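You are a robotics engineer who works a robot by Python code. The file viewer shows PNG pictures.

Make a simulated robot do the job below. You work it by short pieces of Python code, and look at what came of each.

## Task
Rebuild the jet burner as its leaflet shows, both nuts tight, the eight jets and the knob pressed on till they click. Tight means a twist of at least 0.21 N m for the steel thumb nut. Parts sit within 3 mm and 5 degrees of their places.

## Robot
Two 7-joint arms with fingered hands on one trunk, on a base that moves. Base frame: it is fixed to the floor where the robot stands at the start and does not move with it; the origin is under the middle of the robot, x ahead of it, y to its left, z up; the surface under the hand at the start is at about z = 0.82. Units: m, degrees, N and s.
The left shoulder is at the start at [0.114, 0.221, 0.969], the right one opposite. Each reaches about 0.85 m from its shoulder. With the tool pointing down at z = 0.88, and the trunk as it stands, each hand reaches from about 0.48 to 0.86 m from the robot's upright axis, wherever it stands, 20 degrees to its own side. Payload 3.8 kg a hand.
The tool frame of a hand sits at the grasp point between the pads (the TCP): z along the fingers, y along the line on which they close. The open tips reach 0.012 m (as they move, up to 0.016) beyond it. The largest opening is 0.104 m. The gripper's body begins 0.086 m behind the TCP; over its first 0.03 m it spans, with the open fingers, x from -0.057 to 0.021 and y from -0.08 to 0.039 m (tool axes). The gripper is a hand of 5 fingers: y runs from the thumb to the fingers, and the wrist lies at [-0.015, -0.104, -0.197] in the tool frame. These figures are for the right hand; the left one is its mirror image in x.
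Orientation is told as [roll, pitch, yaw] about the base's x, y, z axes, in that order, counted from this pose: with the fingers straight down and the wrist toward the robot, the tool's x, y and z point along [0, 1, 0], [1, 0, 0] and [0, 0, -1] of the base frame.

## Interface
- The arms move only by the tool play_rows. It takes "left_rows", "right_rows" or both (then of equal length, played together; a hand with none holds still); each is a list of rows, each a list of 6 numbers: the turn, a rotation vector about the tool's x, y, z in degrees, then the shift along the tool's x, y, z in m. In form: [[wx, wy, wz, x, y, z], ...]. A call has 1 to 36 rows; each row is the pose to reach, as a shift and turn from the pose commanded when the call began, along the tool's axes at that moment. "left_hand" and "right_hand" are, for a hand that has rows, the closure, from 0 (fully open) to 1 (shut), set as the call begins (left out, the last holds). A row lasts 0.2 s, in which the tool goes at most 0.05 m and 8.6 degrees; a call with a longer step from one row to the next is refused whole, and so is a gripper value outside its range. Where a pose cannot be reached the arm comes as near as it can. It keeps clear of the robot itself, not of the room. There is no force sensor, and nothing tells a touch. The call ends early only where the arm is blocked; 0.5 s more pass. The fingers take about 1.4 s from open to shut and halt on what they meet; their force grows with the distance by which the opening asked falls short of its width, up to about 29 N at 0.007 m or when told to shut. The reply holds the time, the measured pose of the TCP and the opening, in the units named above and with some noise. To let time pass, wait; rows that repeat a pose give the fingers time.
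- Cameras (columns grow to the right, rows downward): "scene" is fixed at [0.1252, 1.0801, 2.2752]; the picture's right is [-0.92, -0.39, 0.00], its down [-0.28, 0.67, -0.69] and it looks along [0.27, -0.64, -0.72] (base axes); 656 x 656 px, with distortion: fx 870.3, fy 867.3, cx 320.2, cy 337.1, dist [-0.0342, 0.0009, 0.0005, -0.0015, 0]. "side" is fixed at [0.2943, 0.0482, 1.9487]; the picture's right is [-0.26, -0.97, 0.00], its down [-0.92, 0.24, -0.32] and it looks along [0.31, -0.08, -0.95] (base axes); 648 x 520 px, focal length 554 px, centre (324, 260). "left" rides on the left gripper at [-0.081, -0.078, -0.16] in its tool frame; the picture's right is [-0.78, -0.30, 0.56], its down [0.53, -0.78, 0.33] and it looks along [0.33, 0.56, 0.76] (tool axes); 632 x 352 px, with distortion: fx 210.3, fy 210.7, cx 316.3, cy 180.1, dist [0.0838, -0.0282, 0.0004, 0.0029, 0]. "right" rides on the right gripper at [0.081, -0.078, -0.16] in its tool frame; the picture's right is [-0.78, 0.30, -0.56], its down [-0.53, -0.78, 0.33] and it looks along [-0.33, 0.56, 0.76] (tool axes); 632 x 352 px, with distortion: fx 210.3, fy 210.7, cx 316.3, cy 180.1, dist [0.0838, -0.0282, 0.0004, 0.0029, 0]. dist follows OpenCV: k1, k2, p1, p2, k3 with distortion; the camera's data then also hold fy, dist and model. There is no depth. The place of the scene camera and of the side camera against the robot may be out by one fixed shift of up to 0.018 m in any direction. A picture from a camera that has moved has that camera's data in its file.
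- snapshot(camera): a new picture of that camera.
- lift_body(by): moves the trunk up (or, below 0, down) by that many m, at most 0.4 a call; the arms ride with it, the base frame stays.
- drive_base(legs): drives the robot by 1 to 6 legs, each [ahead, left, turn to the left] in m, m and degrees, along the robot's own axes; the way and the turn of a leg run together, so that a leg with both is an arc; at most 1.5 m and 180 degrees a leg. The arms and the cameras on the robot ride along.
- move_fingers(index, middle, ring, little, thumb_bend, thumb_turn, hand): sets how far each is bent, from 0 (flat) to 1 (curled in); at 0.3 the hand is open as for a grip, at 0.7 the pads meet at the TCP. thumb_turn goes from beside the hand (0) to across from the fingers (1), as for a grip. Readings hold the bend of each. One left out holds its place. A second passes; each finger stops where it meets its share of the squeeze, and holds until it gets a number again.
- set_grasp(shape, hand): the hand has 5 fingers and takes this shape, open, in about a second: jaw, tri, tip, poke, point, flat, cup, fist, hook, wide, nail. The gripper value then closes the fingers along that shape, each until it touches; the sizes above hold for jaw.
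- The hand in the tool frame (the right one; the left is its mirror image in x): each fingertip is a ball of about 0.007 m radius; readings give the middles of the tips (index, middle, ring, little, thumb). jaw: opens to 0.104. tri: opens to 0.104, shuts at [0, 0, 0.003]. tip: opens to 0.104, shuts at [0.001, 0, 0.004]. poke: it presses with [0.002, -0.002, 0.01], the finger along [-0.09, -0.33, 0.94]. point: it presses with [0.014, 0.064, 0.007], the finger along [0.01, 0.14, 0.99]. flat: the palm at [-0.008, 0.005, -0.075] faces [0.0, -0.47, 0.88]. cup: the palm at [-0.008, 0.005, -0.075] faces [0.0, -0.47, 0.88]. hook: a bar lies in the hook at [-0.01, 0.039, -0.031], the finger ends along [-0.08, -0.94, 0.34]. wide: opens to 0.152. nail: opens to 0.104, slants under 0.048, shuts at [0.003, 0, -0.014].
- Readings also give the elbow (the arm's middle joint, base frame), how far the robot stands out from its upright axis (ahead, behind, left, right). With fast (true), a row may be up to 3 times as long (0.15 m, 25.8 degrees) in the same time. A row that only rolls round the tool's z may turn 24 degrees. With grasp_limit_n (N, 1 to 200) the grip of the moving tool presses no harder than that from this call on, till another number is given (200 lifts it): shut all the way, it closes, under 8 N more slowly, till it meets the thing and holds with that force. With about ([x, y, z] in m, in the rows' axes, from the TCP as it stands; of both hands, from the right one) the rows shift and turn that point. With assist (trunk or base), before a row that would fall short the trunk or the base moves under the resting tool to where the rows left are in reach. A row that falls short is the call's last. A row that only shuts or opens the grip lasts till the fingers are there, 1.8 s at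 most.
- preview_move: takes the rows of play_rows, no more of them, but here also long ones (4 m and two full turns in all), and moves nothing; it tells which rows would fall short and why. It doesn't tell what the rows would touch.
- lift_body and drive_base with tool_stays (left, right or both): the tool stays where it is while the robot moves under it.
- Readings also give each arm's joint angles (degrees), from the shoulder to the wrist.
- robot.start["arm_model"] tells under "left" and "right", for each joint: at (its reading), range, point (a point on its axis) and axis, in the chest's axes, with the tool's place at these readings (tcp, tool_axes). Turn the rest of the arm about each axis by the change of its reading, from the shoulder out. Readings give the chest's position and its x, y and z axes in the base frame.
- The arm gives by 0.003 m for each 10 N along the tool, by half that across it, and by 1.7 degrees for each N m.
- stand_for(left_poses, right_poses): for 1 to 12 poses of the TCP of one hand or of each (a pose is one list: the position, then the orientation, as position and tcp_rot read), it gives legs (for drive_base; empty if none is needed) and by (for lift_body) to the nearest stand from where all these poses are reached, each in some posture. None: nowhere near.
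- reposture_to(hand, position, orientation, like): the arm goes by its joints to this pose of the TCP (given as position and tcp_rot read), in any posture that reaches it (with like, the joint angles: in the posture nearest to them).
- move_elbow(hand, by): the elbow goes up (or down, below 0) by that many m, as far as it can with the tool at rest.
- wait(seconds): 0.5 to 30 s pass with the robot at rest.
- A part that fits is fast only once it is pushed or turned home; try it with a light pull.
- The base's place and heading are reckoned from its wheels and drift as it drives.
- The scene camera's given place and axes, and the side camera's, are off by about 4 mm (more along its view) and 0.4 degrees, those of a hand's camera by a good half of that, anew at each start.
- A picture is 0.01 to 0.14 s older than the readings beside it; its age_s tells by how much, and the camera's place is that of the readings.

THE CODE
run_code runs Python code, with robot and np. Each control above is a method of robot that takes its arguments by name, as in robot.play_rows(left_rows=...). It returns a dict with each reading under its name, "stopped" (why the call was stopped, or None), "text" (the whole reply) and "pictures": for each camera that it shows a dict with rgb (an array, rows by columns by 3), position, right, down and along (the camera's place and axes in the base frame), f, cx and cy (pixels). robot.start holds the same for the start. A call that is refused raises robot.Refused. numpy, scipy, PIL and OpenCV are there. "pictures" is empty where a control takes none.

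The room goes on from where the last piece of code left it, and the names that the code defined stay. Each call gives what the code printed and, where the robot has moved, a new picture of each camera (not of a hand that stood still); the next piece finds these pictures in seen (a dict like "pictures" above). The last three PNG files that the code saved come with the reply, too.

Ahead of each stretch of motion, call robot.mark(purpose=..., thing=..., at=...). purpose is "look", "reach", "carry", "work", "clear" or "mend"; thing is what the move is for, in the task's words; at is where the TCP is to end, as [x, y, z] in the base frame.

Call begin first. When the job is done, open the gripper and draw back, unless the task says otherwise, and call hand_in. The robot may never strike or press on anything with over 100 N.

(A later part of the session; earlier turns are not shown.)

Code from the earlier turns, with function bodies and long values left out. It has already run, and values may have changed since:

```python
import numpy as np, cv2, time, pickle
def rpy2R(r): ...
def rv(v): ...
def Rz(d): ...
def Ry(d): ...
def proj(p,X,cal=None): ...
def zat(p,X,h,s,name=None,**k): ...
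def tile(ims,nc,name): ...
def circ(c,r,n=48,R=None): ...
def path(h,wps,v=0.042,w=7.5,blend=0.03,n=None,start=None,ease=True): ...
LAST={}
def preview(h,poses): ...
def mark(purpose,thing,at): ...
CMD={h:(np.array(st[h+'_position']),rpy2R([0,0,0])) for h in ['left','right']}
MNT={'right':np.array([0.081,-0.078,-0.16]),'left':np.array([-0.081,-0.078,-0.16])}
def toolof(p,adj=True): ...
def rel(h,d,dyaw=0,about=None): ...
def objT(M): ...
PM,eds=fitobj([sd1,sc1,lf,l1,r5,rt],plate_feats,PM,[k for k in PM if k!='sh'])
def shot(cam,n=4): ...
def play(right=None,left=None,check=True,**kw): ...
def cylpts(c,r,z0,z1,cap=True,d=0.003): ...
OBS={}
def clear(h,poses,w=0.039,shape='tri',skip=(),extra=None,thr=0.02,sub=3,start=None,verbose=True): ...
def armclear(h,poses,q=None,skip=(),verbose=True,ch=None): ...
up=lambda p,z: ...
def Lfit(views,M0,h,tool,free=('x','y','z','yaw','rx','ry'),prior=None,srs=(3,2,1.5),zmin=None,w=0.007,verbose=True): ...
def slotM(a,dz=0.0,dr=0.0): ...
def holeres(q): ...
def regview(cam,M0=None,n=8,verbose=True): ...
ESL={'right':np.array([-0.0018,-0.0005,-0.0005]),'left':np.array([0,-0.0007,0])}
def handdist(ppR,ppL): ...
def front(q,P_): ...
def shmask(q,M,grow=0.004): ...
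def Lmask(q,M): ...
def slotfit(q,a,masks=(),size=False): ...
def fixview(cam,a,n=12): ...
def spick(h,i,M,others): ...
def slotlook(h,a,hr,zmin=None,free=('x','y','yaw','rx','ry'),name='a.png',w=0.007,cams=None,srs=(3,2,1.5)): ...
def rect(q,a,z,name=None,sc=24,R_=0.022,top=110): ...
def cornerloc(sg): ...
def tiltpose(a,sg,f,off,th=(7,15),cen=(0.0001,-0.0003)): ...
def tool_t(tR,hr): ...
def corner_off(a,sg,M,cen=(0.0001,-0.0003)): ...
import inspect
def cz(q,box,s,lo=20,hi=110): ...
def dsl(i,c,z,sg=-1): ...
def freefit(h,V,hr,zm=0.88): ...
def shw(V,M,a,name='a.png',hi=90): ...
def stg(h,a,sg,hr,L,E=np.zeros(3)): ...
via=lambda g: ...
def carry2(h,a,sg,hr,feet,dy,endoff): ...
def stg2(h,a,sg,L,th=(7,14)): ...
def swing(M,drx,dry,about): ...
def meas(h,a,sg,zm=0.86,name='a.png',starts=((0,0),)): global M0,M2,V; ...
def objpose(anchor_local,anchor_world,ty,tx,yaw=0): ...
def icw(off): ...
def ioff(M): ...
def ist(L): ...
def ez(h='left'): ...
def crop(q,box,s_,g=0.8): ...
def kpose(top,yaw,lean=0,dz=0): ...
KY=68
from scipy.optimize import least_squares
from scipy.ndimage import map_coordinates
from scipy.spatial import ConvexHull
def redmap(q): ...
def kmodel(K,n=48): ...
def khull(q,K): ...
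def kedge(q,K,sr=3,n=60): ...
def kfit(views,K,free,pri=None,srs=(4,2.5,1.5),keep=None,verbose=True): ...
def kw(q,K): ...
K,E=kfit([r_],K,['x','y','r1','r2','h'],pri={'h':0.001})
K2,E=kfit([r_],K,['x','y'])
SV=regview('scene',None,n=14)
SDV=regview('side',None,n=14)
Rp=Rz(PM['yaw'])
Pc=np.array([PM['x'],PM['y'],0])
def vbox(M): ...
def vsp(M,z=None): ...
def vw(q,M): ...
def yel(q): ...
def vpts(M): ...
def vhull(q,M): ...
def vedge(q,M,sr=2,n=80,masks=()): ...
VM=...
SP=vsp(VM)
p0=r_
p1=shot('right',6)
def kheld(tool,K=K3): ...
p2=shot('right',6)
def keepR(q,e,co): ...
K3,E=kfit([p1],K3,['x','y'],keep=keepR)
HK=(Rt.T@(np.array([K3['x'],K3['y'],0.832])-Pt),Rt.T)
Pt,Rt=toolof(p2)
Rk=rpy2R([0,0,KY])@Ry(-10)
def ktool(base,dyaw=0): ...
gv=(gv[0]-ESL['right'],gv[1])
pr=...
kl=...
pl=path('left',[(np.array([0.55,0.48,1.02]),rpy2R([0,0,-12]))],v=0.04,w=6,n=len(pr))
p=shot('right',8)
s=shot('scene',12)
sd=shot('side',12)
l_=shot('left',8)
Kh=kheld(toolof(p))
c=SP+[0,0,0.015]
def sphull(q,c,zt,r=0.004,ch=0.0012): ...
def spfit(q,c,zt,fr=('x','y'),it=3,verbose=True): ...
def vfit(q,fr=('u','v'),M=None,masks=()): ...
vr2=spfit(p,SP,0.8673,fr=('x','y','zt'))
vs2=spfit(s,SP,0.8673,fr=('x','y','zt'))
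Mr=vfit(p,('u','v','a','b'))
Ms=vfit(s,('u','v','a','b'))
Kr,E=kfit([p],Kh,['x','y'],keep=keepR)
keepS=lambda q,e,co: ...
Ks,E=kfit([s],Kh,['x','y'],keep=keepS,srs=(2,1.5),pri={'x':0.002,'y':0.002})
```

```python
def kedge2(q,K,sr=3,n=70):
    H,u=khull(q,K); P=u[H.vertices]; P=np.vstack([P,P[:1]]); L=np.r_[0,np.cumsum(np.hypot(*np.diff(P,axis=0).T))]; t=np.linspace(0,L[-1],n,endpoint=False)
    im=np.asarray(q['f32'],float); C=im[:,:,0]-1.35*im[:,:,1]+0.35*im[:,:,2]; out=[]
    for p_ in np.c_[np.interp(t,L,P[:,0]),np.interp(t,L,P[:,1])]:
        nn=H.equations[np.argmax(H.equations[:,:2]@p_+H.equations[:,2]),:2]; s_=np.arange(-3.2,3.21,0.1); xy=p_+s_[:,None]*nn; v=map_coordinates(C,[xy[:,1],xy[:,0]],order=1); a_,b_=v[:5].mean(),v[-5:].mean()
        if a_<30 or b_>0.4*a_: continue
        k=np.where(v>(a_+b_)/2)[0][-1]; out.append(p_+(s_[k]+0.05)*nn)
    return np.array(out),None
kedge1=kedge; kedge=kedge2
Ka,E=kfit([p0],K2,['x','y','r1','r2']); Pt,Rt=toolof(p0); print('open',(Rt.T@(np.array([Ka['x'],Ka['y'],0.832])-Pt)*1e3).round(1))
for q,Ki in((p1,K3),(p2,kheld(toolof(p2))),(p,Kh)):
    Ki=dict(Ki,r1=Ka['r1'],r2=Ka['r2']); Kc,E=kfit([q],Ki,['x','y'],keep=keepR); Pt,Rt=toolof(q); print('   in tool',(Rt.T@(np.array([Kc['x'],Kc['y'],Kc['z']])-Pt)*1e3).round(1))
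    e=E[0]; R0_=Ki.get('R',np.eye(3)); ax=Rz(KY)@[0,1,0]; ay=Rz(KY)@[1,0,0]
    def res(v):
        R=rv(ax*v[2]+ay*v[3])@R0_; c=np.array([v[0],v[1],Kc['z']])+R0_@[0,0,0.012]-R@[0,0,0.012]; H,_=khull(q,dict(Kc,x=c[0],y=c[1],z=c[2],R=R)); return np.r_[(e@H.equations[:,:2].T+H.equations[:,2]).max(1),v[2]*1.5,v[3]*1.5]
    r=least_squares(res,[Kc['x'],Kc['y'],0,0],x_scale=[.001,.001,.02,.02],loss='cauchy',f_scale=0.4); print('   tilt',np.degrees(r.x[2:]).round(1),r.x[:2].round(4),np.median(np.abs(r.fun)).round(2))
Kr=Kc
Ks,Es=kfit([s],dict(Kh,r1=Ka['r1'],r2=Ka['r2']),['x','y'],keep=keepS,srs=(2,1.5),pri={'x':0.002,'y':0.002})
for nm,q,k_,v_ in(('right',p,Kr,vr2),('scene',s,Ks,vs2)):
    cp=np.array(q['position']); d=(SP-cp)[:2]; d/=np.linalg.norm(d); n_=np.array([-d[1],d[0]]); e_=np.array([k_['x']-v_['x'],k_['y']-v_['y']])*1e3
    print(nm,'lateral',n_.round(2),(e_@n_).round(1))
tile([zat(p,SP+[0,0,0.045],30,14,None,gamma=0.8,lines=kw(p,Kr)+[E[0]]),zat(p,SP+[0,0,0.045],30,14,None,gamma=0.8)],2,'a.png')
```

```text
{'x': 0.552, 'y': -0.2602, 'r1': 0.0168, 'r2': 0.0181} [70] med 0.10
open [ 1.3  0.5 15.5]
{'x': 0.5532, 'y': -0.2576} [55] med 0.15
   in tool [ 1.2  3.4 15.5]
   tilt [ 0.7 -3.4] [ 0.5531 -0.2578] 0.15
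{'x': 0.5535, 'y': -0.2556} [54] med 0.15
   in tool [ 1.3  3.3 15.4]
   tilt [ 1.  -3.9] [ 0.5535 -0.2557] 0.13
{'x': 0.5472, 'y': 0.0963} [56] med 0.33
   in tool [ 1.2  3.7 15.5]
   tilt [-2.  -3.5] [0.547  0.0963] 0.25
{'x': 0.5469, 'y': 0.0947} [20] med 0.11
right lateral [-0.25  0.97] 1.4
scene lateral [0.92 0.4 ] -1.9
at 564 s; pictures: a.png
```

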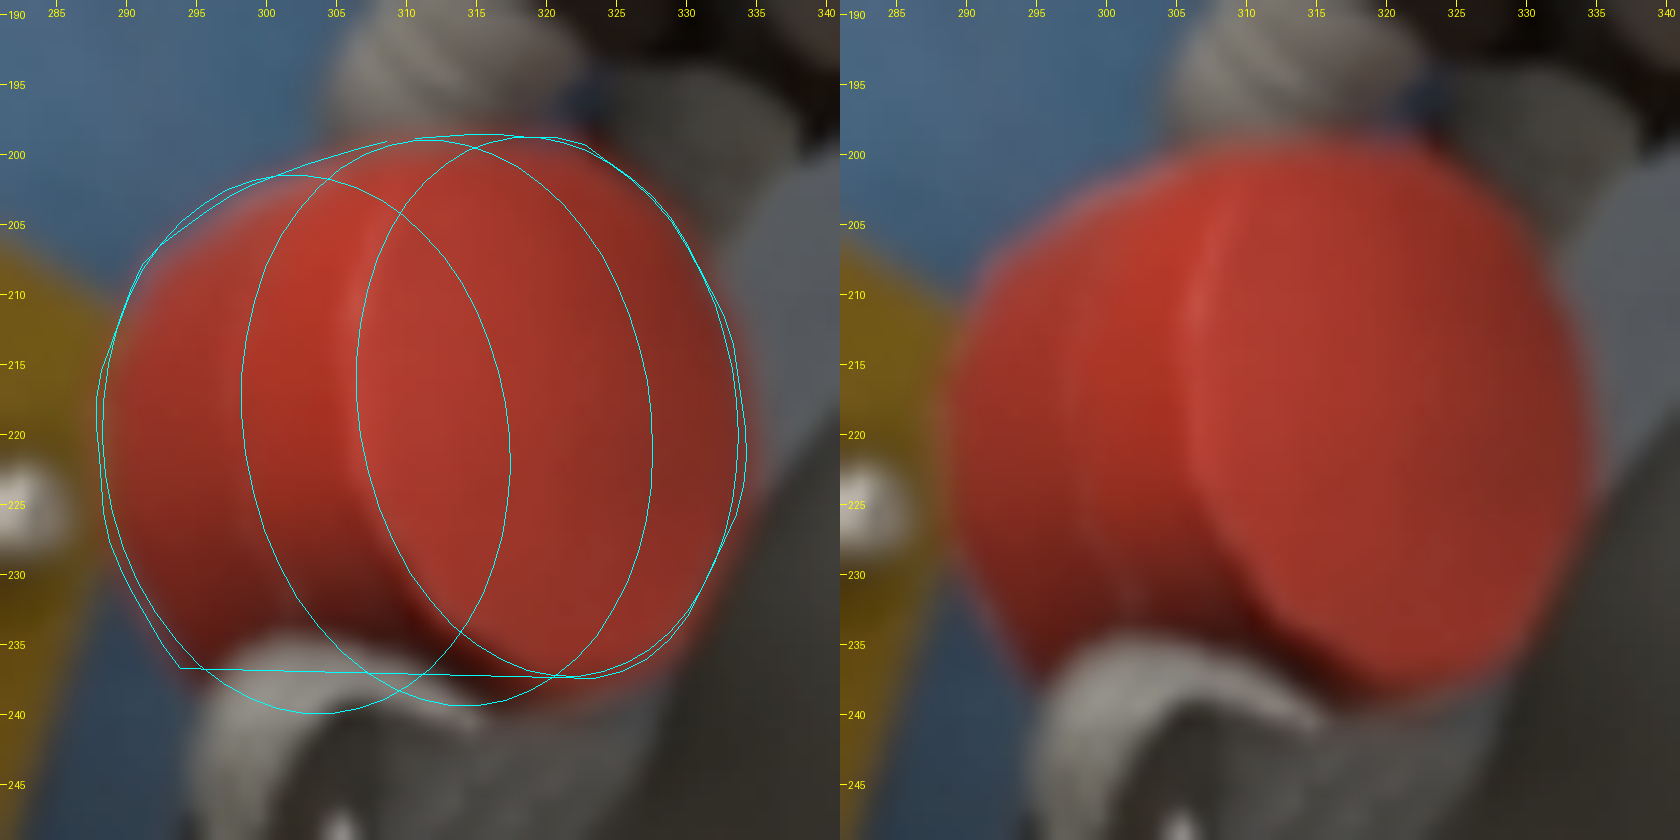

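```python
kedge=kedge1
d=np.array([0.0018,-0.0004,-0.0335])
pr=path('right',[rel('right',d*[1,1,0.35]),rel('right',d)],v=0.009,blend=0.004); print(len(pr)); b1=clear('right',pr,w=0.031,skip=('valve',),thr=0.03); c1,_=armclear('right',pr)
assert all(v[0]>0.01 for v in b1.values())
pA,MrA,sA,MsA,KrA,KsA=p,vfit(p,('u','v'),Mr),s,vfit(s,('u','v'),Ms),kfit([p],Kh,['x','y'],keep=keepR)[0],kfit([s],Kh,['x','y'],keep=keepS,srs=(2,1.5),pri={'x':0.002,'y':0.002})[0]
play(right=pr)
def kmeas(name='a.png'):
    global p,s,Kh,Kr,Ks,Mr2,Ms2
    p=shot('right',8); s=shot('scene',12); s['adj']=SV['adj'].copy(); Kh=kheld(toolof(p))
    Kr,_=kfit([p],Kh,['x','y'],keep=keepR); Ks,_=kfit([s],Kh,['x','y'],keep=keepS,srs=(2,1.5),pri={'x':0.002,'y':0.002})
    def km(q,K): 
        H,u=khull(q,dict(K,r1=K['r1']+0.003,r2=K['r2']+0.003)); return u[H.vertices]
    Mr2=vfit(p,('u','v'),MrA); Ms2=vfit(s,('u','v'),MsA)
    for nm,K_,KA,M_,MA in(('right',Kr,KrA,Mr2,MrA),('scene',Ks,KsA,Ms2,MsA)):
        print(nm,'knob moved vs block (mm)',((np.array([K_['x']-KA['x'],K_['y']-KA['y']])-(vsp(M_)-vsp(MA))[:2])*1e3).round(1))
    print('knob z',round(Kh['z'],4),'tool-cmd',((toolof(p)[0]-CMD['right'][0])*1e3).round(1))
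    c=SP+[0,0,0.0]
    if name: tile([zat(q,c,r,s_,None,gamma=0.7,lines=(vw(q,M_)+kw(q,K_)) if ln else None) for ln in(0,1) for q,r,s_,M_,K_ in((p,45,5.5,Mr2,Kr),(s,24,10.3,Ms2,Ks))],4,name)
kmeas()
```

```text
5
clear: shield 28mm row5 little
right arm: table 138mm r5 | end q [138.   4. -95. 102.  92. -51.  25.] elbow [ 0.442 -0.319  1.113] maxerr 0.0
right block {'u': -0.1584, 'v': 0.0004} [0.5496 0.0958 0.8673] 54 0.01
scene block {'u': -0.1572, 'v': -0.0019} [0.5501 0.0933 0.8673] 45 0.07
{'x': 0.5474, 'y': 0.0962} [47] med 0.32
{'x': 0.5473, 'y': 0.0942} [17] med 0.06
right t 565.2 pos [0.5505 0.0944 0.8828] err mm [ 1.6  0.4 -0.9] rot [-10.2, 0.1, 68.7] cmd [-10.   0.  68.] w 0.0301 q [137.7, 4.1, -95.0, 102.0, 91.7, -50.8, 24.8] stopped None
{'x': 0.5508, 'y': 0.0963} [47] med 0.32
{'x': 0.548, 'y': 0.0983} [13] med 0.36
right block {'u': -0.159, 'v': 0.0001} [0.549  0.0958 0.8673] 38 0.01
scene block {'u': -0.1565, 'v': -0.0029} [0.5505 0.0921 0.8673] 37 0.08
right knob moved vs block (mm) [4.1 0.1]
scene knob moved vs block (mm) [0.2 5.2]
knob z 0.8677 tool-cmd [-1.3 -0.4 -0.6]
at 565 s; pictures: scene, right, side, a.png
```

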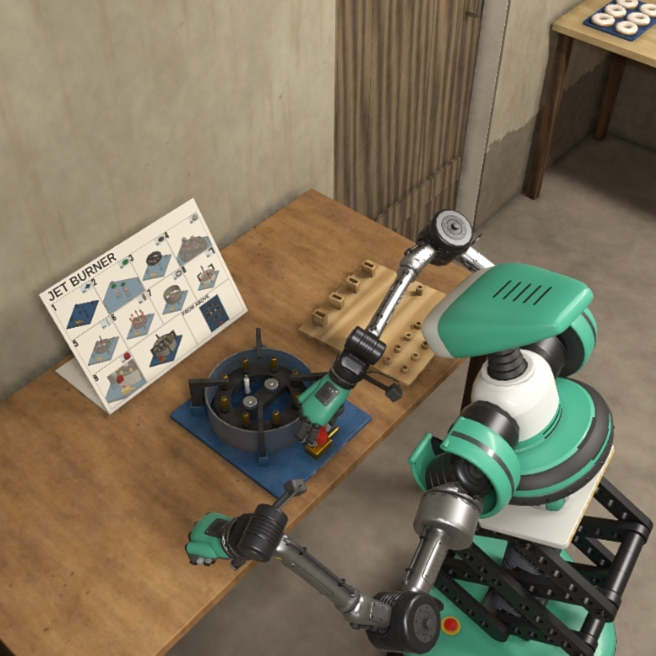

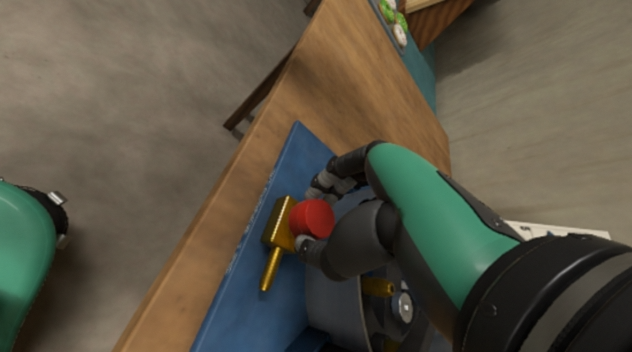

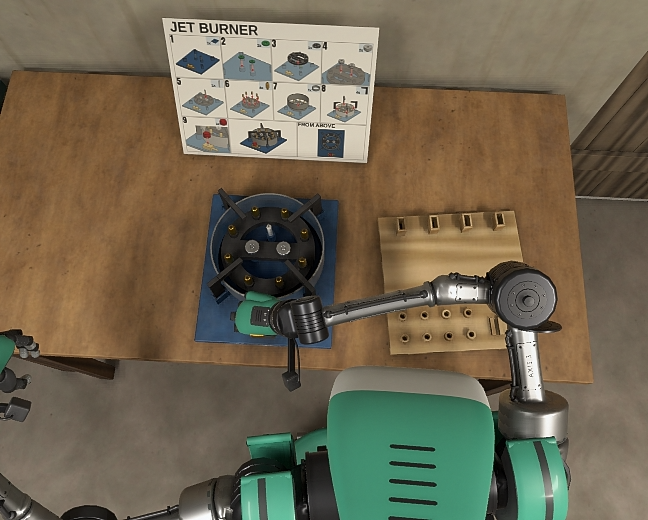

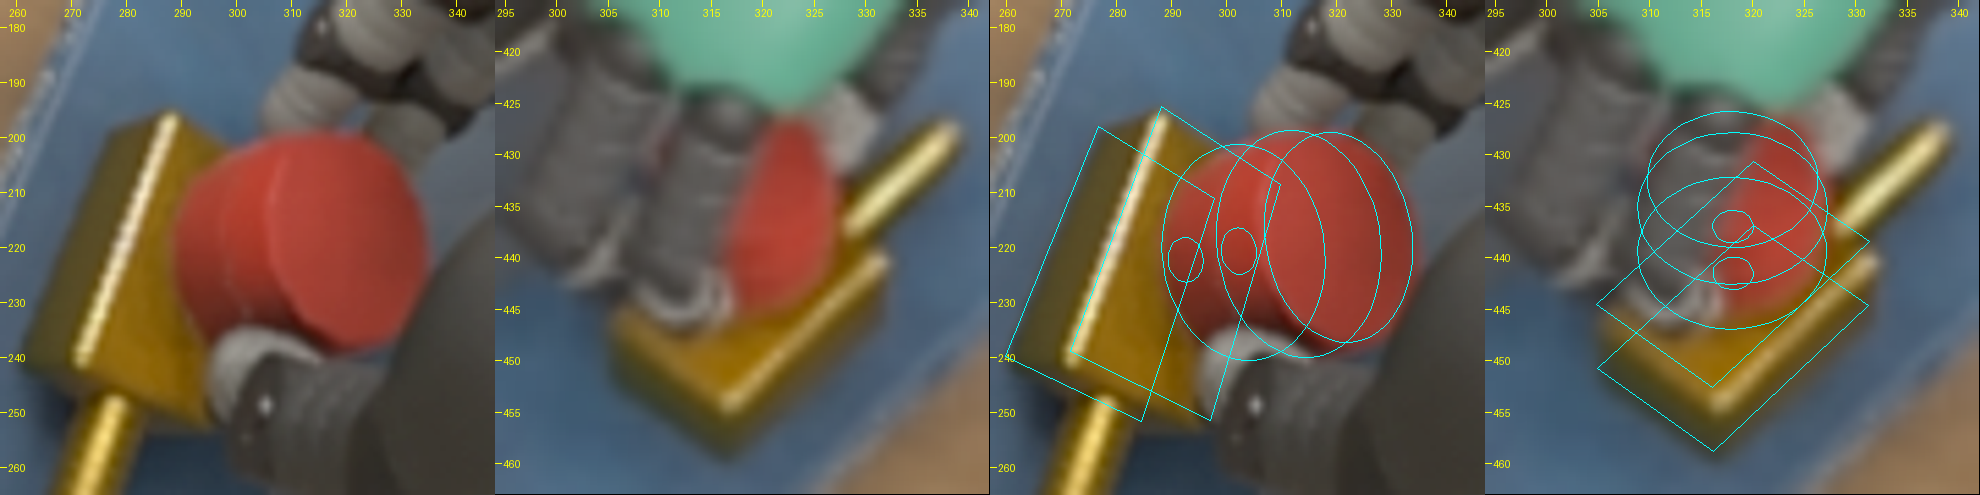

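```python
def match(qa,qb,box,g0,mask=None):
    x0,y0,x1,y1=box; Y,X_=np.mgrid[y0:y1,x0:x1]; A=np.asarray(qa['f32'],float); B=np.asarray(qb['f32'],float); m=np.ones(Y.shape,bool) if mask is None else mask(X_,Y)
    def res(v): return np.concatenate([(map_coordinates(B[:,:,c],[Y[m]+v[1],X_[m]+v[0]],order=3,prefilter=False)*v[2]-map_coordinates(A[:,:,c],[Y[m],X_[m]],order=3,prefilter=False)) for c in range(3)])
    r=least_squares(res,[*g0,1],loss='soft_l1',f_scale=6,diff_step=1e-3); return r.x[:2],np.median(np.abs(r.fun))
sh_,e_=match(sA,s,(314,412,329,431),(-1.5,11),lambda X_,Y:X_<327); print(sh_,e_)
cA=np.array([KrA['x'],KrA['y'],KrA['z']+0.015]); u0=np.array(proj(s,cA[None]))[0]
r=least_squares(lambda v:np.array(proj(s,(cA+[v[0],v[1],Kh['z']-KrA['z']])[None]))[0]-u0-sh_,[0,0],x_scale=.001); print('scene: moved',(r.x*1e3).round(1),'lateral',(r.x@[0.92,0.4]*1e3).round(1))
# right camera: the block's face, warped from the first picture to the second
def warpfit(qa,qb):
    uu,vv=np.meshgrid(np.linspace(-0.021,-0.008,14),np.linspace(-0.031,0.031,60)); Wp=np.array([Pc+Rp@[VM['u']+a_,VM['v']+b_,VM['z']] for a_,b_ in zip(uu.ravel(),vv.ravel())])
    A=np.asarray(qa['f32'],float); B=np.asarray(qb['f32'],float); ua=np.array(proj(qa,Wp)); va=np.array([map_coordinates(A[:,:,c],[ua[:,1],ua[:,0]],order=1) for c in range(3)])
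    def res(v):
        ub=np.array(proj(qb,Wp+[v[0]*1e-3,v[1]*1e-3,0])); return (np.array([map_coordinates(B[:,:,c],[ub[:,1],ub[:,0]],order=1) for c in range(3)])*v[2]-va).ravel()
    r=least_squares(res,[0.01,0.01,1],loss='soft_l1',f_scale=8,diff_step=None,jac='3-point',x_scale=[1,1,.1]); return r.x
w_=warpfit(pA,p); print('block seen shifted by (mm)',w_.round(2),'-> knob moved',(np.array([Kr['x']-KrA['x'],Kr['y']-KrA['y']])*1e3-w_[:2]).round(1))
print([((toolof(shot('right',4))[0]-CMD['right'][0])*1e3).round(1) for _ in range(3)])
```

```text
[-1.6173 10.5957] 1.5516382687914714
scene: moved [3.1 1.2] lateral 3.4
block seen shifted by (mm) [-0.72  0.02  0.99] -> knob moved [4.2 0.1]
[array([-1.3, -0.4, -0.6]), array([-1.3, -0.4, -0.6]), array([-1.3, -0.4, -0.6])]
at 565 s; pictures: none, as the robot has not moved
```

```python
c_=np.array([-0.0016,-0.0005,0])
mark('carry','knob',CMD['right'][0]+c_+[0,0,-0.014])
play(right=[rel('right',c_*f+[0,0,-z]) for f,z in((1.15,0.0003),(1.1,0.0015),(1,0.0032),(1,0.0047),(1,0.0058))],quiet=True)
kmeas()
sh_,e_=match(sA,s,(314,412,329,431),(-0.8,12),lambda X_,Y:X_<327); print(sh_,e_)
r=least_squares(lambda v:np.array(proj(s,(cA+[v[0]*0.92,v[0]*0.4,v[1]])[None]))[0]-u0-sh_,[0,-0.04],x_scale=.001); print('scene: lateral, z',(r.x*1e3).round(1),'knob z',KrA['z']+r.x[1])
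w_=warpfit(pA,p); print('right: knob moved',(np.array([Kr['x']-KrA['x'],Kr['y']-KrA['y']])*1e3-w_[:2]).round(1))
```

```text
{'x': 0.5493, 'y': 0.0967} [47] med 0.32
{'x': 0.5461, 'y': 0.0965} [17] med 0.51
right block {'u': -0.1588, 'v': 0.0011} [0.5495 0.0966 0.8673] 37 0.03
scene block {'u': -0.1565, 'v': -0.0025} [0.5506 0.0925 0.8673] 37 0.08
right knob moved vs block (mm) [ 2.  -0.3]
scene knob moved vs block (mm) [-1.7  3. ]
knob z 0.863 tool-cmd [-1.3  0.5  0.5]
[-0.6956 12.4372] 1.3874511542445873
scene: lateral, z [  1.5 -40.8] knob z 0.8616785922914227
right: knob moved [ 2.1 -0.2]
at 567 s; pictures: scene, right, side, a.png
```

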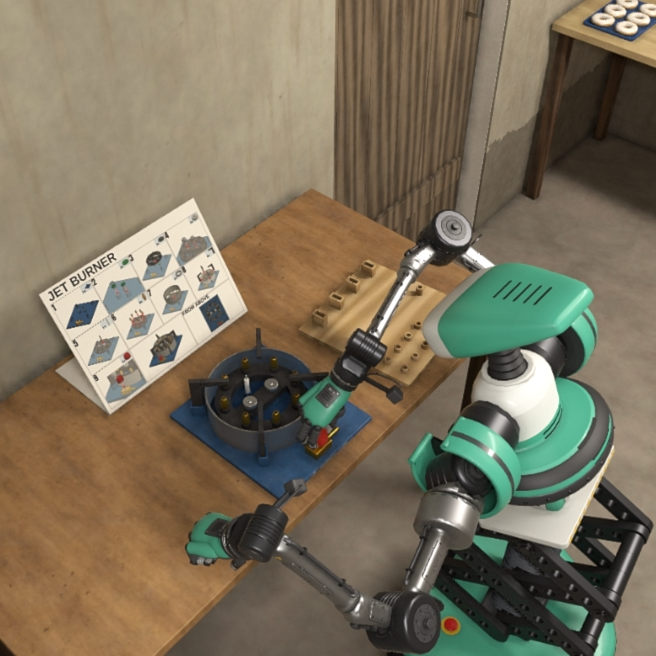

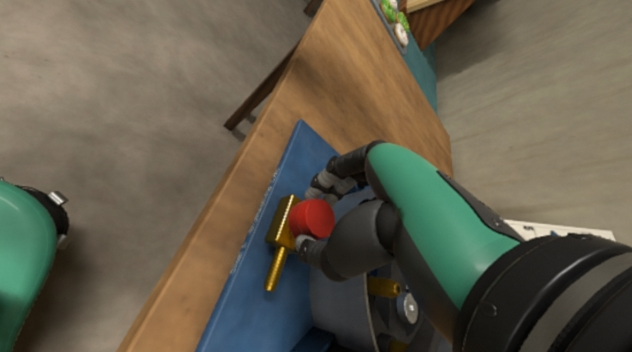

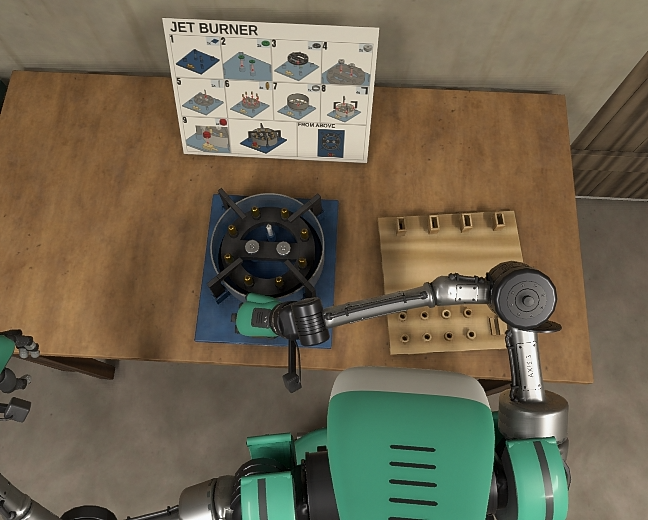

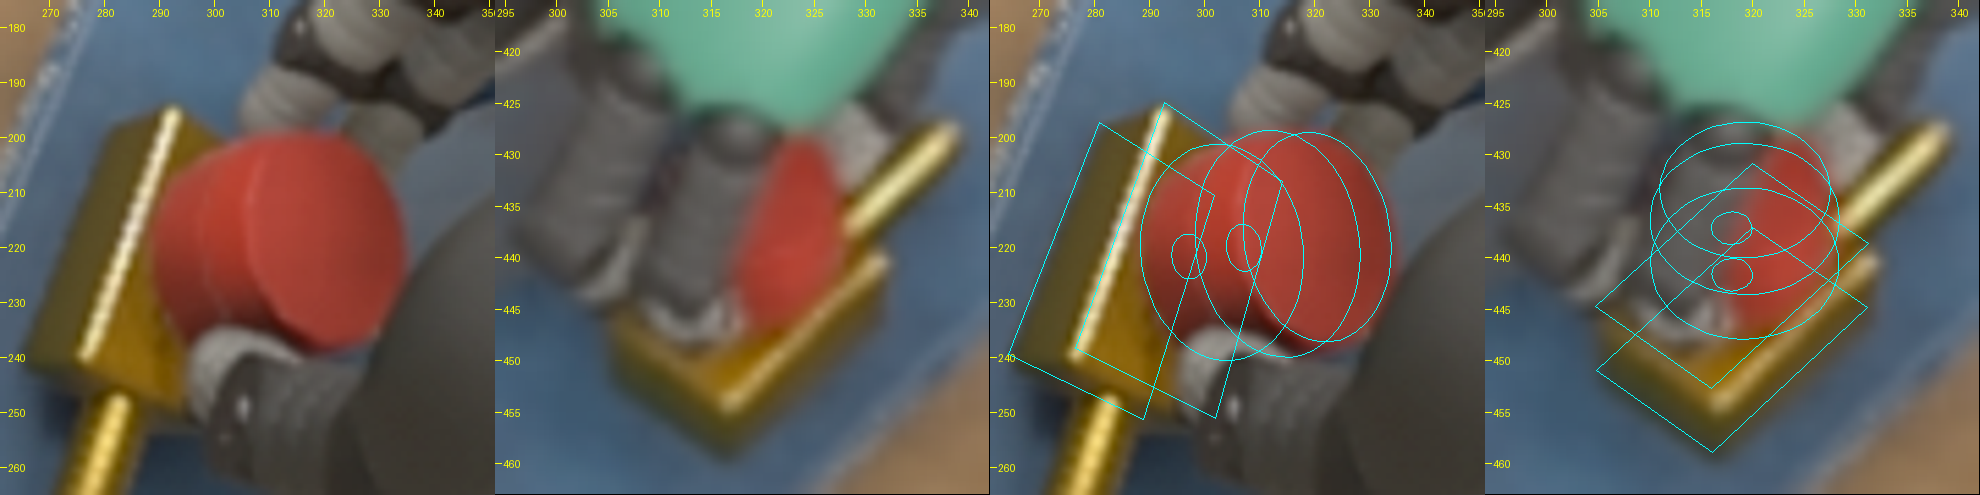

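```python
def kz():
    global p,s
    p=shot('right',8); s=shot('scene',12); s['adj']=SV['adj'].copy(); Kh=kheld(toolof(p)); Kr,_=kfit([p],Kh,['x','y'],keep=keepR,verbose=False); Pt,Rt=toolof(p)
    w_=warpfit(pA,p); print('knob z %.4f'%Kh['z'],'tool-cmd',((Pt-CMD['right'][0])*1e3).round(1),'in tool',(Rt.T@(np.array([Kr['x'],Kr['y'],Kr['z']])-Pt)*1e3).round(1),'block shift',w_[:2].round(1),'w',LAST['right_width']); return Kr
mark('work','knob',CMD['right'][0]+[0,0,-0.01])
play(right=[rel('right',(0,0,-z)) for z in(0.0015,0.004,0.006)],quiet=True)
Kr=kz()
tile([zat(q,SP,r,s_,None,gamma=0.7) for q,r,s_ in((p,45,6),(s,24,11.2))],2,'a.png')
```

```text
knob z 0.8554 tool-cmd [-0.7 -0.5 -1.1] in tool [ 0.6  3.9 15.5] block shift [-0.3 -0.4] w 0.0301
at 567 s; pictures: scene, right, side, a.png
```

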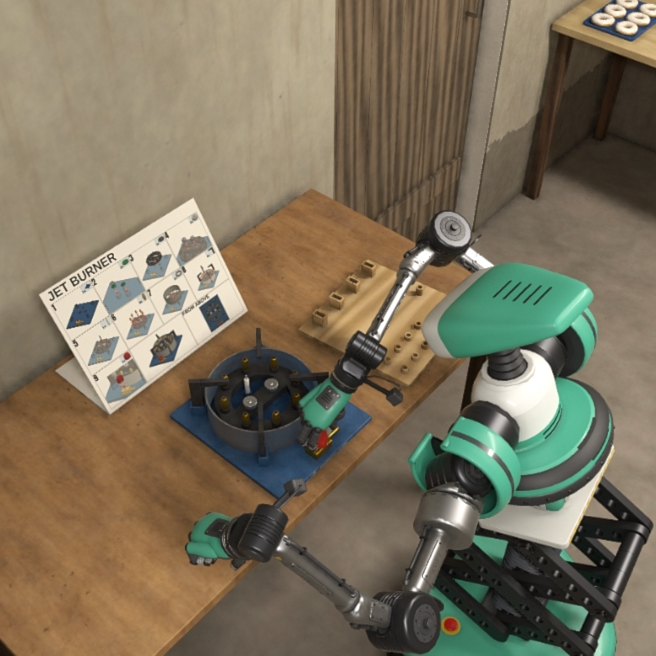

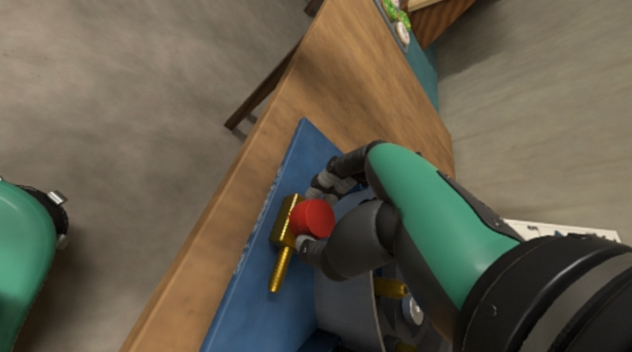

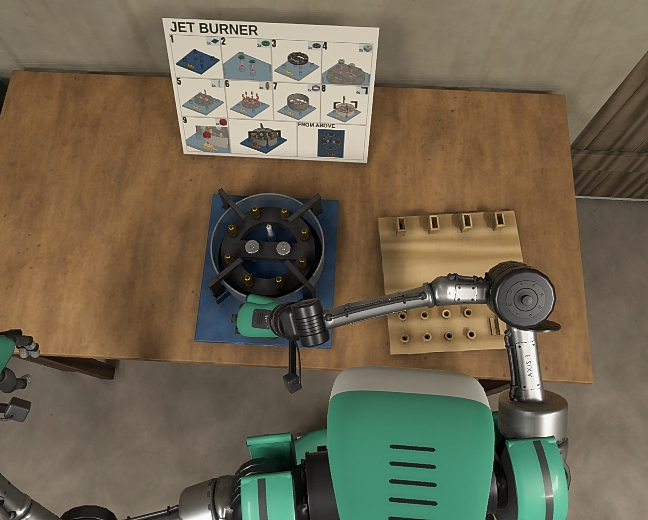

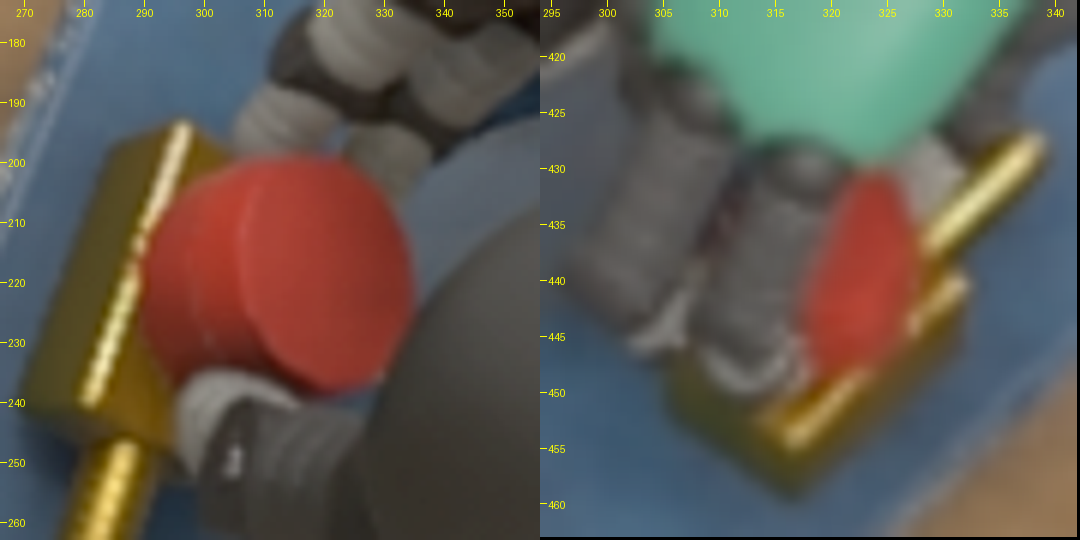

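```python
z0=CMD['right'][0][2]
mark('work','knob',CMD['right'][0]+[0,0,-0.004])
play(right=[rel('right',(0,0,-z)) for z in(0.002,0.0045,0.007,0.009,0.0105)],quiet=True)
Kr=kz(); Kz,_=kfit([p],Kr,['z','y'],keep=keepR); pP,sP=p,s
tile([zat(q,SP,r,s_,None,gamma=0.7) for q,r,s_ in((p,45,6),(s,24,11.2))],2,'a.png')
```

```text
knob z 0.8501 tool-cmd [-1.6  0.7  4.1] in tool [ 0.2  4.1 15.6] block shift [-1.8  0.5] w 0.0301
{'z': 0.8503, 'y': 0.097} [48] med 0.36
at 569 s; pictures: scene, right, side, a.png
```

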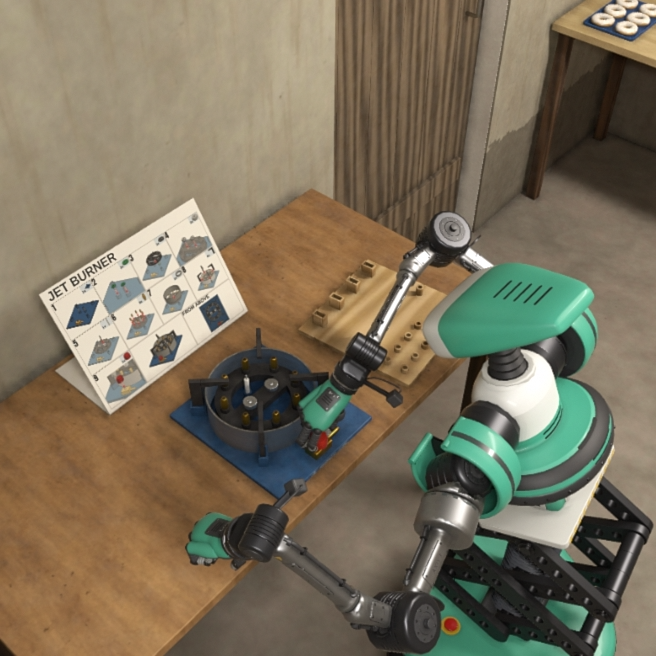

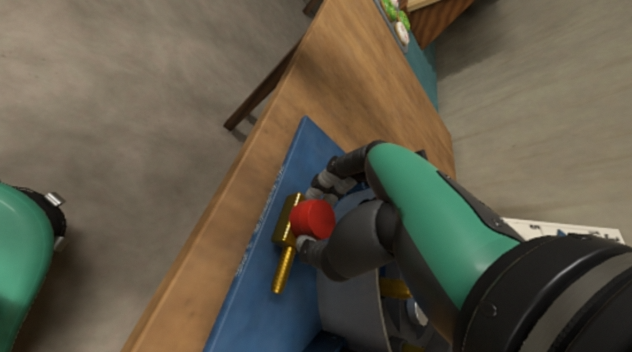

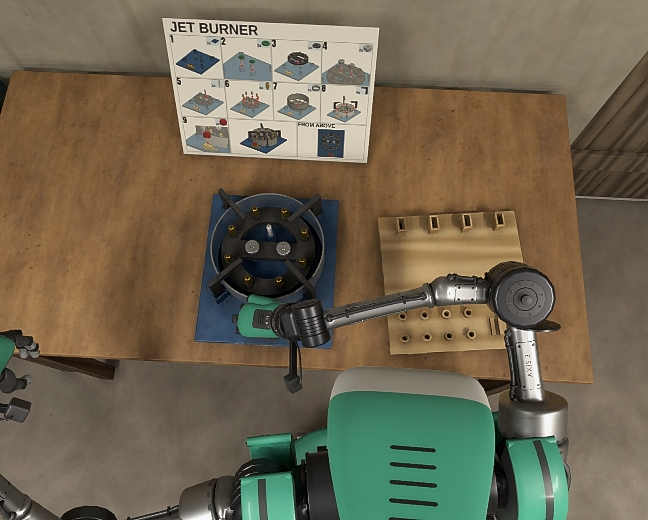

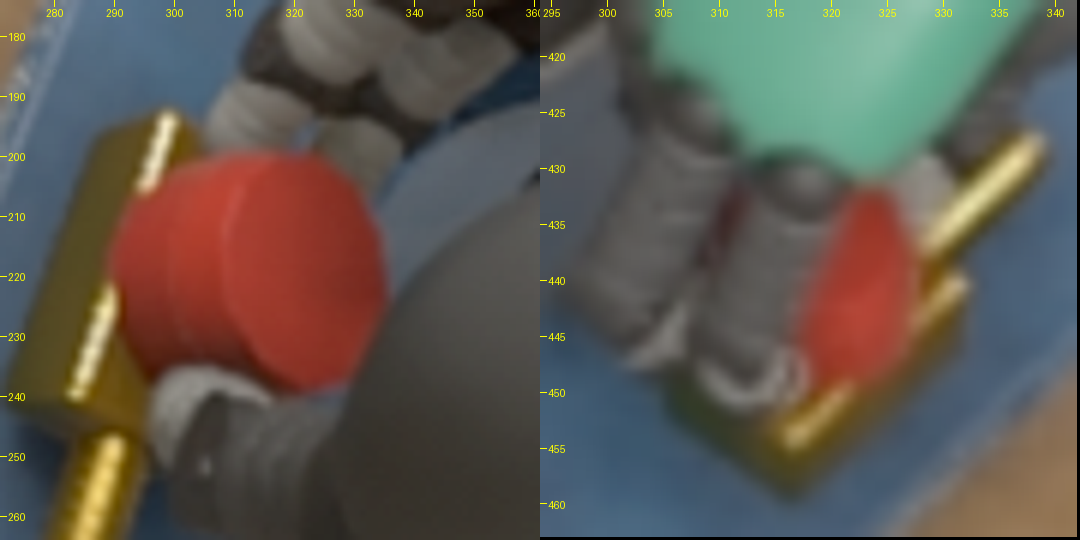

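```python
play(right=[rel('right',(0,0,-z)) for z in(0.0013,0.0025)],quiet=True)
Kr=kz(); pP2,sP2=p,s; print('scene shift',match(sP,s,(318,434,328,450),(0.01,0.01)))
zt=toolof(p)[0][2]; zs=zt+0.0008   # tool height with no load
up_=zs+0.0007+0.0022-CMD['right'][0][2]; print('rise',up_)
mark('work','knob',CMD['right'][0]+[0,0,up_])
play(right=[rel('right',(0,0,up_*f)) for f in(0.35,0.7,0.9,1)],quiet=True)
Kr=kz(); print('scene shift',match(sP2,s,(318,434,328,450),(0.01,0.01)))
tile([zat(q,SP,r,s_,None,gamma=0.7) for q,r,s_ in((pP2,45,5),(p,45,5),(sP2,24,9.4),(s,24,9.4))],4,'a.png')
```

```text
knob z 0.8508 tool-cmd [-2.1 -0.3  7.3] in tool [ 0.1  4.  15.7] block shift [-1.6 -0.4] w 0.0304
scene shift (array([-0.0597,  0.0327]), np.float64(0.569955397880193))
rise 0.010993129841266658
knob z 0.8501 tool-cmd [-1.1  0.1 -4.4] in tool [ 0.3  3.7 15.6] block shift [-1.8 -0.2] w 0.0304
scene shift (array([ 0.0351, -0.1533]), np.float64(0.7256160874451325))
at 570 s; pictures: scene, side, a.png
```

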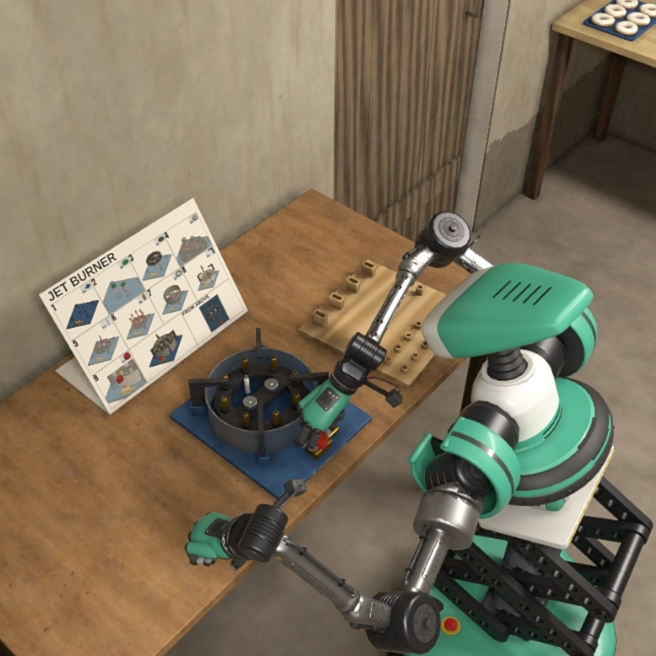

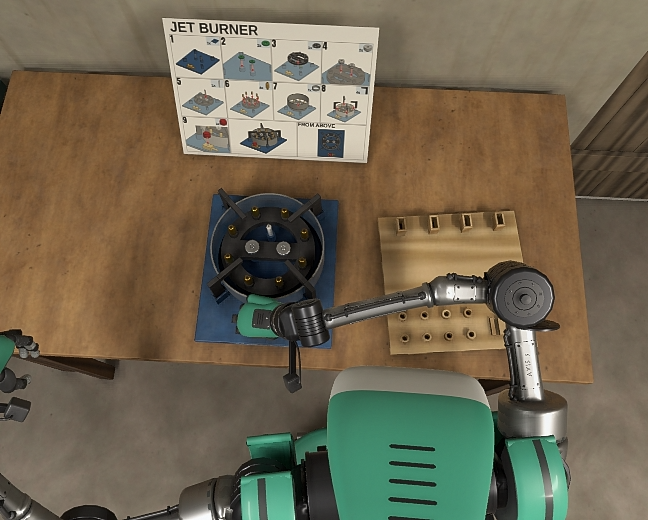

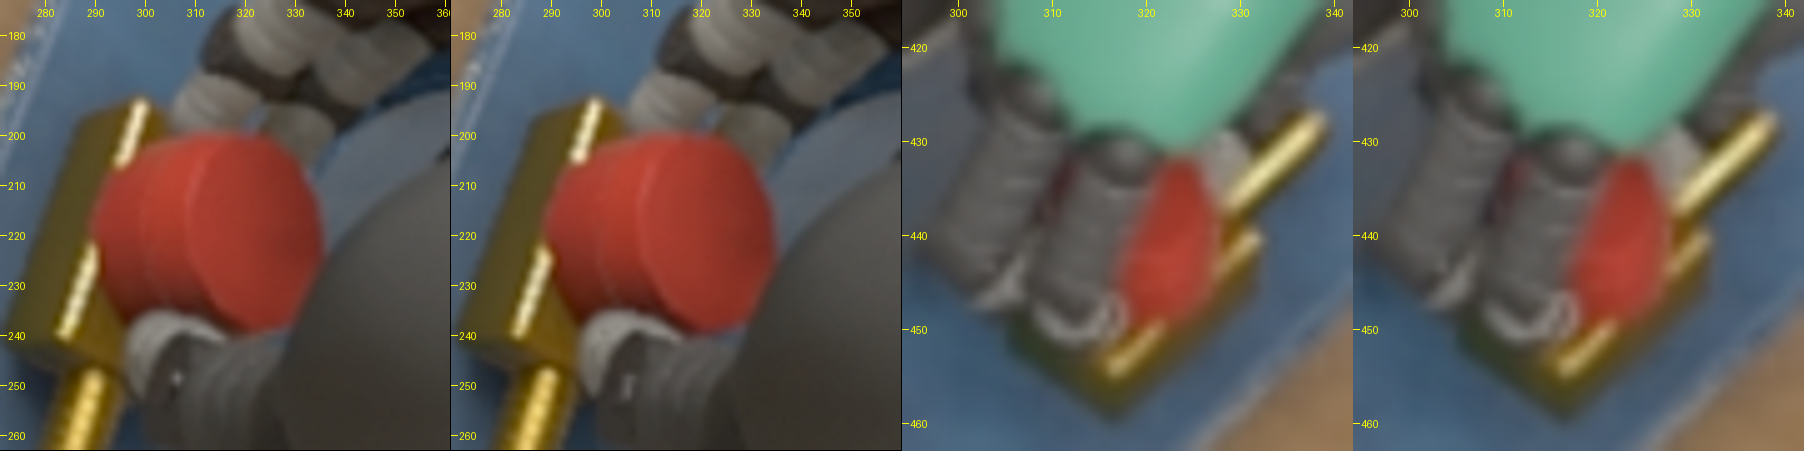

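```python
gend=(np.array([0.50,-0.33,1.02]),rpy2R([0,0,45]))
mark('clear','knob',gend[0])
play(right=[rel('right',(0,0,-0.003))],quiet=True,check=False) if False else None
play(right=[rel('right',(0,0,-0.0025)),rel('right',(0,0,-0.003)),rel('right',(0,0,-0.003)),rel('right',(0,0,-0.002))],rh=0.5,quiet=True); print(LAST['right_width'])
assert LAST['right_width']>0.044
OBS['K']=cylpts(SP,0.019,0.851,0.875)
pr=path('right',[up(CMD['right'],0.05),(np.array([0.525,0.06,0.985]),CMD['right'][1]),gend],v=0.042,w=7,blend=0.03)
b1=clear('right',pr,w=0.052,skip=('valve',),thr=0.03); c1,_=armclear('right',pr); print(len(pr),preview('right',pr)[:30])
assert all(v[0]>(0.003 if k=='K' else 0.01) for k,v in b1.items()) and all(v[0]>0.02 for v in c1.values())
play(right=pr)
```

```text
0.0525
clear: K 5mm row1 index, shield 17mm row1 little, table 27mm row1 index
right arm: table 110mm r15 | end q [141.  77. -78. 119. 121. -85.  -3.] elbow [ 0.214 -0.574  1.034] maxerr 0.0
15 every row is in reach
right fi
right t 575.4 pos [ 0.5025 -0.3291  1.0188] err mm [ 2.5  0.9 -1.2] rot [0.0, 0.3, 45.6] cmd [ 0.  0. 45.] w 0.0522 q [138.3, 76.9, -75.8, 118.1, 120.3, -85.1, -3.1] stopped None
at 575 s; pictures: scene, right, side
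```

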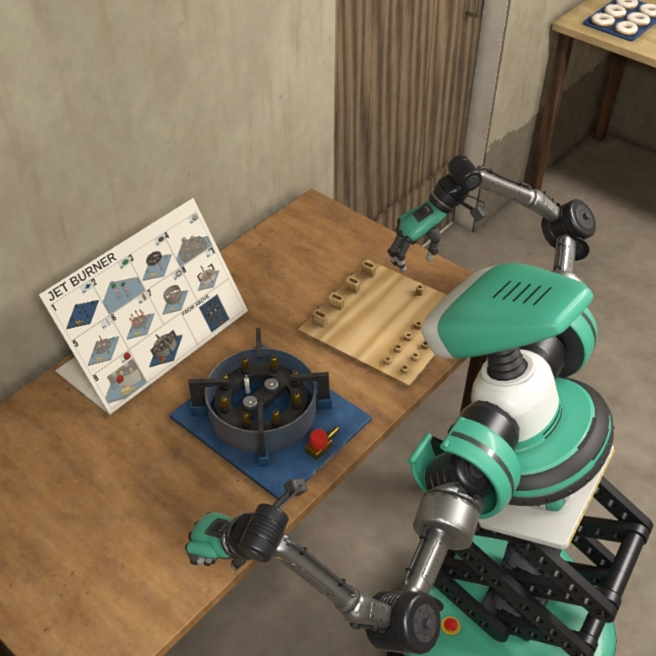

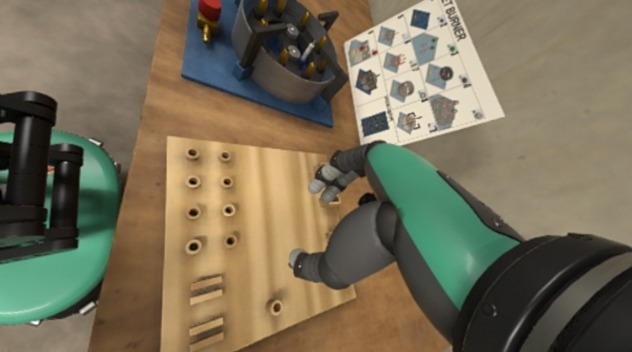

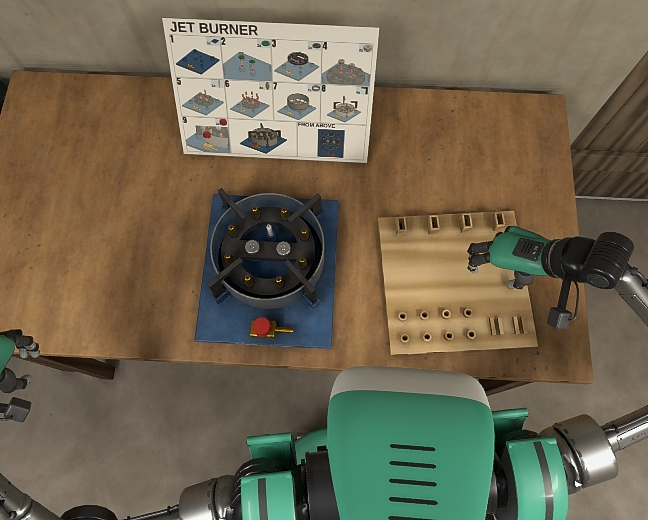

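```python
s=regview('scene',None,n=16); sd=regview('side',None,n=16); r_=shot('right',8)
print(s['adj'].round(4),sd['adj'].round(4))
for a_ in(-45,-135,45,135):
    S_=slotM(a_); m,D=Lfit([s,sd],S_,'right',toolof(r_),zmin=0.868,prior={'x':.003,'y':.003,'z':.003},srs=(2,2,1.5),verbose=False); R_=objT(S_)[1]; Rl=R_.T@objT(m)[1]
    print(a_,'top off',(R_.T@(objT(m)[0]-objT(S_)[0])*1e3).round(1),'tilt',np.degrees(Rl[:2,2]).round(1),'yaw %.1f'%np.degrees(np.arctan2(Rl[1,0],Rl[0,0])),[len(d[1]) for d in D])
Kf,E=kfit([s,sd],dict(K,x=SP[0],y=SP[1],z=0.851,R=np.eye(3)),['x','y','z']); print('spindle',SP.round(4))
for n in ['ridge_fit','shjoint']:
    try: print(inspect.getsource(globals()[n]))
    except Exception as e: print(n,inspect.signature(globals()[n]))
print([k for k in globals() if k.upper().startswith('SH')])
c=np.array([PM['x'],PM['y'],0.89])+Rp@[-0.025,0,0]
tile([zat(s,c,105,4,None,gamma=0.6),zat(sd,c,88,4.77,None,gamma=0.6)],2,'a.png')
```

```text
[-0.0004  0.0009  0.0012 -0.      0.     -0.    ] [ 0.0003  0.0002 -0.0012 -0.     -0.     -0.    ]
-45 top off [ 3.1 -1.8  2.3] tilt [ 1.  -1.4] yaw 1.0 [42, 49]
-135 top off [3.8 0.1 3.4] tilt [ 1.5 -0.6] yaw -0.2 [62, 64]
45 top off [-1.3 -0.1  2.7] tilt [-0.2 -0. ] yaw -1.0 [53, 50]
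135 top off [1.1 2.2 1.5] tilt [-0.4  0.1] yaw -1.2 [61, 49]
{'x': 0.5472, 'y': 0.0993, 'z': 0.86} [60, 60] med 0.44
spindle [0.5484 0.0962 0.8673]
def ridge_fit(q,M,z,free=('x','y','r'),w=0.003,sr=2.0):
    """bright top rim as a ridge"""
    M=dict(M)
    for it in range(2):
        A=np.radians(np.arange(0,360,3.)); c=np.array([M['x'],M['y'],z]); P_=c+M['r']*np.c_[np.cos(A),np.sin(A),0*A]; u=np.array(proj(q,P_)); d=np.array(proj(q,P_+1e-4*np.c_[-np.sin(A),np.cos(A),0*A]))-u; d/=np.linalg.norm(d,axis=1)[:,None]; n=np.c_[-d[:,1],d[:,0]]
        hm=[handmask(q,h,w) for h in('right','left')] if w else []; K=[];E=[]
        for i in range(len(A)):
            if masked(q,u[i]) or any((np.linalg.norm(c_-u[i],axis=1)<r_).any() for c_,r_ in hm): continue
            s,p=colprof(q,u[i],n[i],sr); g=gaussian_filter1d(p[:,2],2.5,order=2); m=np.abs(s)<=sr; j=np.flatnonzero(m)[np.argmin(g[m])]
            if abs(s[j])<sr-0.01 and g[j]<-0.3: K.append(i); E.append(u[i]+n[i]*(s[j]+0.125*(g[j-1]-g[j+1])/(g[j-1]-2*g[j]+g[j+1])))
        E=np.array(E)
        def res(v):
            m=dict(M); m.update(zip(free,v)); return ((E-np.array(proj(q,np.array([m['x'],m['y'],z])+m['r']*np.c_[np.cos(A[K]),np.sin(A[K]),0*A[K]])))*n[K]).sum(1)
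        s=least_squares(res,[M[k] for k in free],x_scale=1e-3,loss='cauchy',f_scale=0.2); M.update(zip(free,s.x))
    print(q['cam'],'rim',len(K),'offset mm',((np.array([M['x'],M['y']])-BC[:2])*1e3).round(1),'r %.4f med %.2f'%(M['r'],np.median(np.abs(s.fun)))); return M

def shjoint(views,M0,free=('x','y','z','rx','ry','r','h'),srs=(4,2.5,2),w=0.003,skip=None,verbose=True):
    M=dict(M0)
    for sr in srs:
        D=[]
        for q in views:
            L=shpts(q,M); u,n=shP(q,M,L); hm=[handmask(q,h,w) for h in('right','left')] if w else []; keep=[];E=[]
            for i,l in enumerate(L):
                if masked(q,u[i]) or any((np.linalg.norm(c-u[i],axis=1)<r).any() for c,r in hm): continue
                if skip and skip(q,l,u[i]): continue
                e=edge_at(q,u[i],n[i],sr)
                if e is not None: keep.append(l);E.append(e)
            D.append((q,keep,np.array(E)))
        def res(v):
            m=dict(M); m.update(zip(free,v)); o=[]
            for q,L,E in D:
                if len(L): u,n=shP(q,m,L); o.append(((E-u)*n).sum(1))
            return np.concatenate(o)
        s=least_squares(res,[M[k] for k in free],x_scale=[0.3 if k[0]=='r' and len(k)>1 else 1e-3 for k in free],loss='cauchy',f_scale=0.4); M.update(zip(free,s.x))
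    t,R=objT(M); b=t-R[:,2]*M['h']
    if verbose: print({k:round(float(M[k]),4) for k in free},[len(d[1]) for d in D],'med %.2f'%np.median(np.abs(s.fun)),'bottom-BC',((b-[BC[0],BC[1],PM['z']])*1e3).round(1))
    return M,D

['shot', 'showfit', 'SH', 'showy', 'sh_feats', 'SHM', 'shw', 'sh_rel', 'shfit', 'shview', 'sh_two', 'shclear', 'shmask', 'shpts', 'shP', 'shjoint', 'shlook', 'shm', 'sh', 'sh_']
at 575 s; pictures: a.png
```

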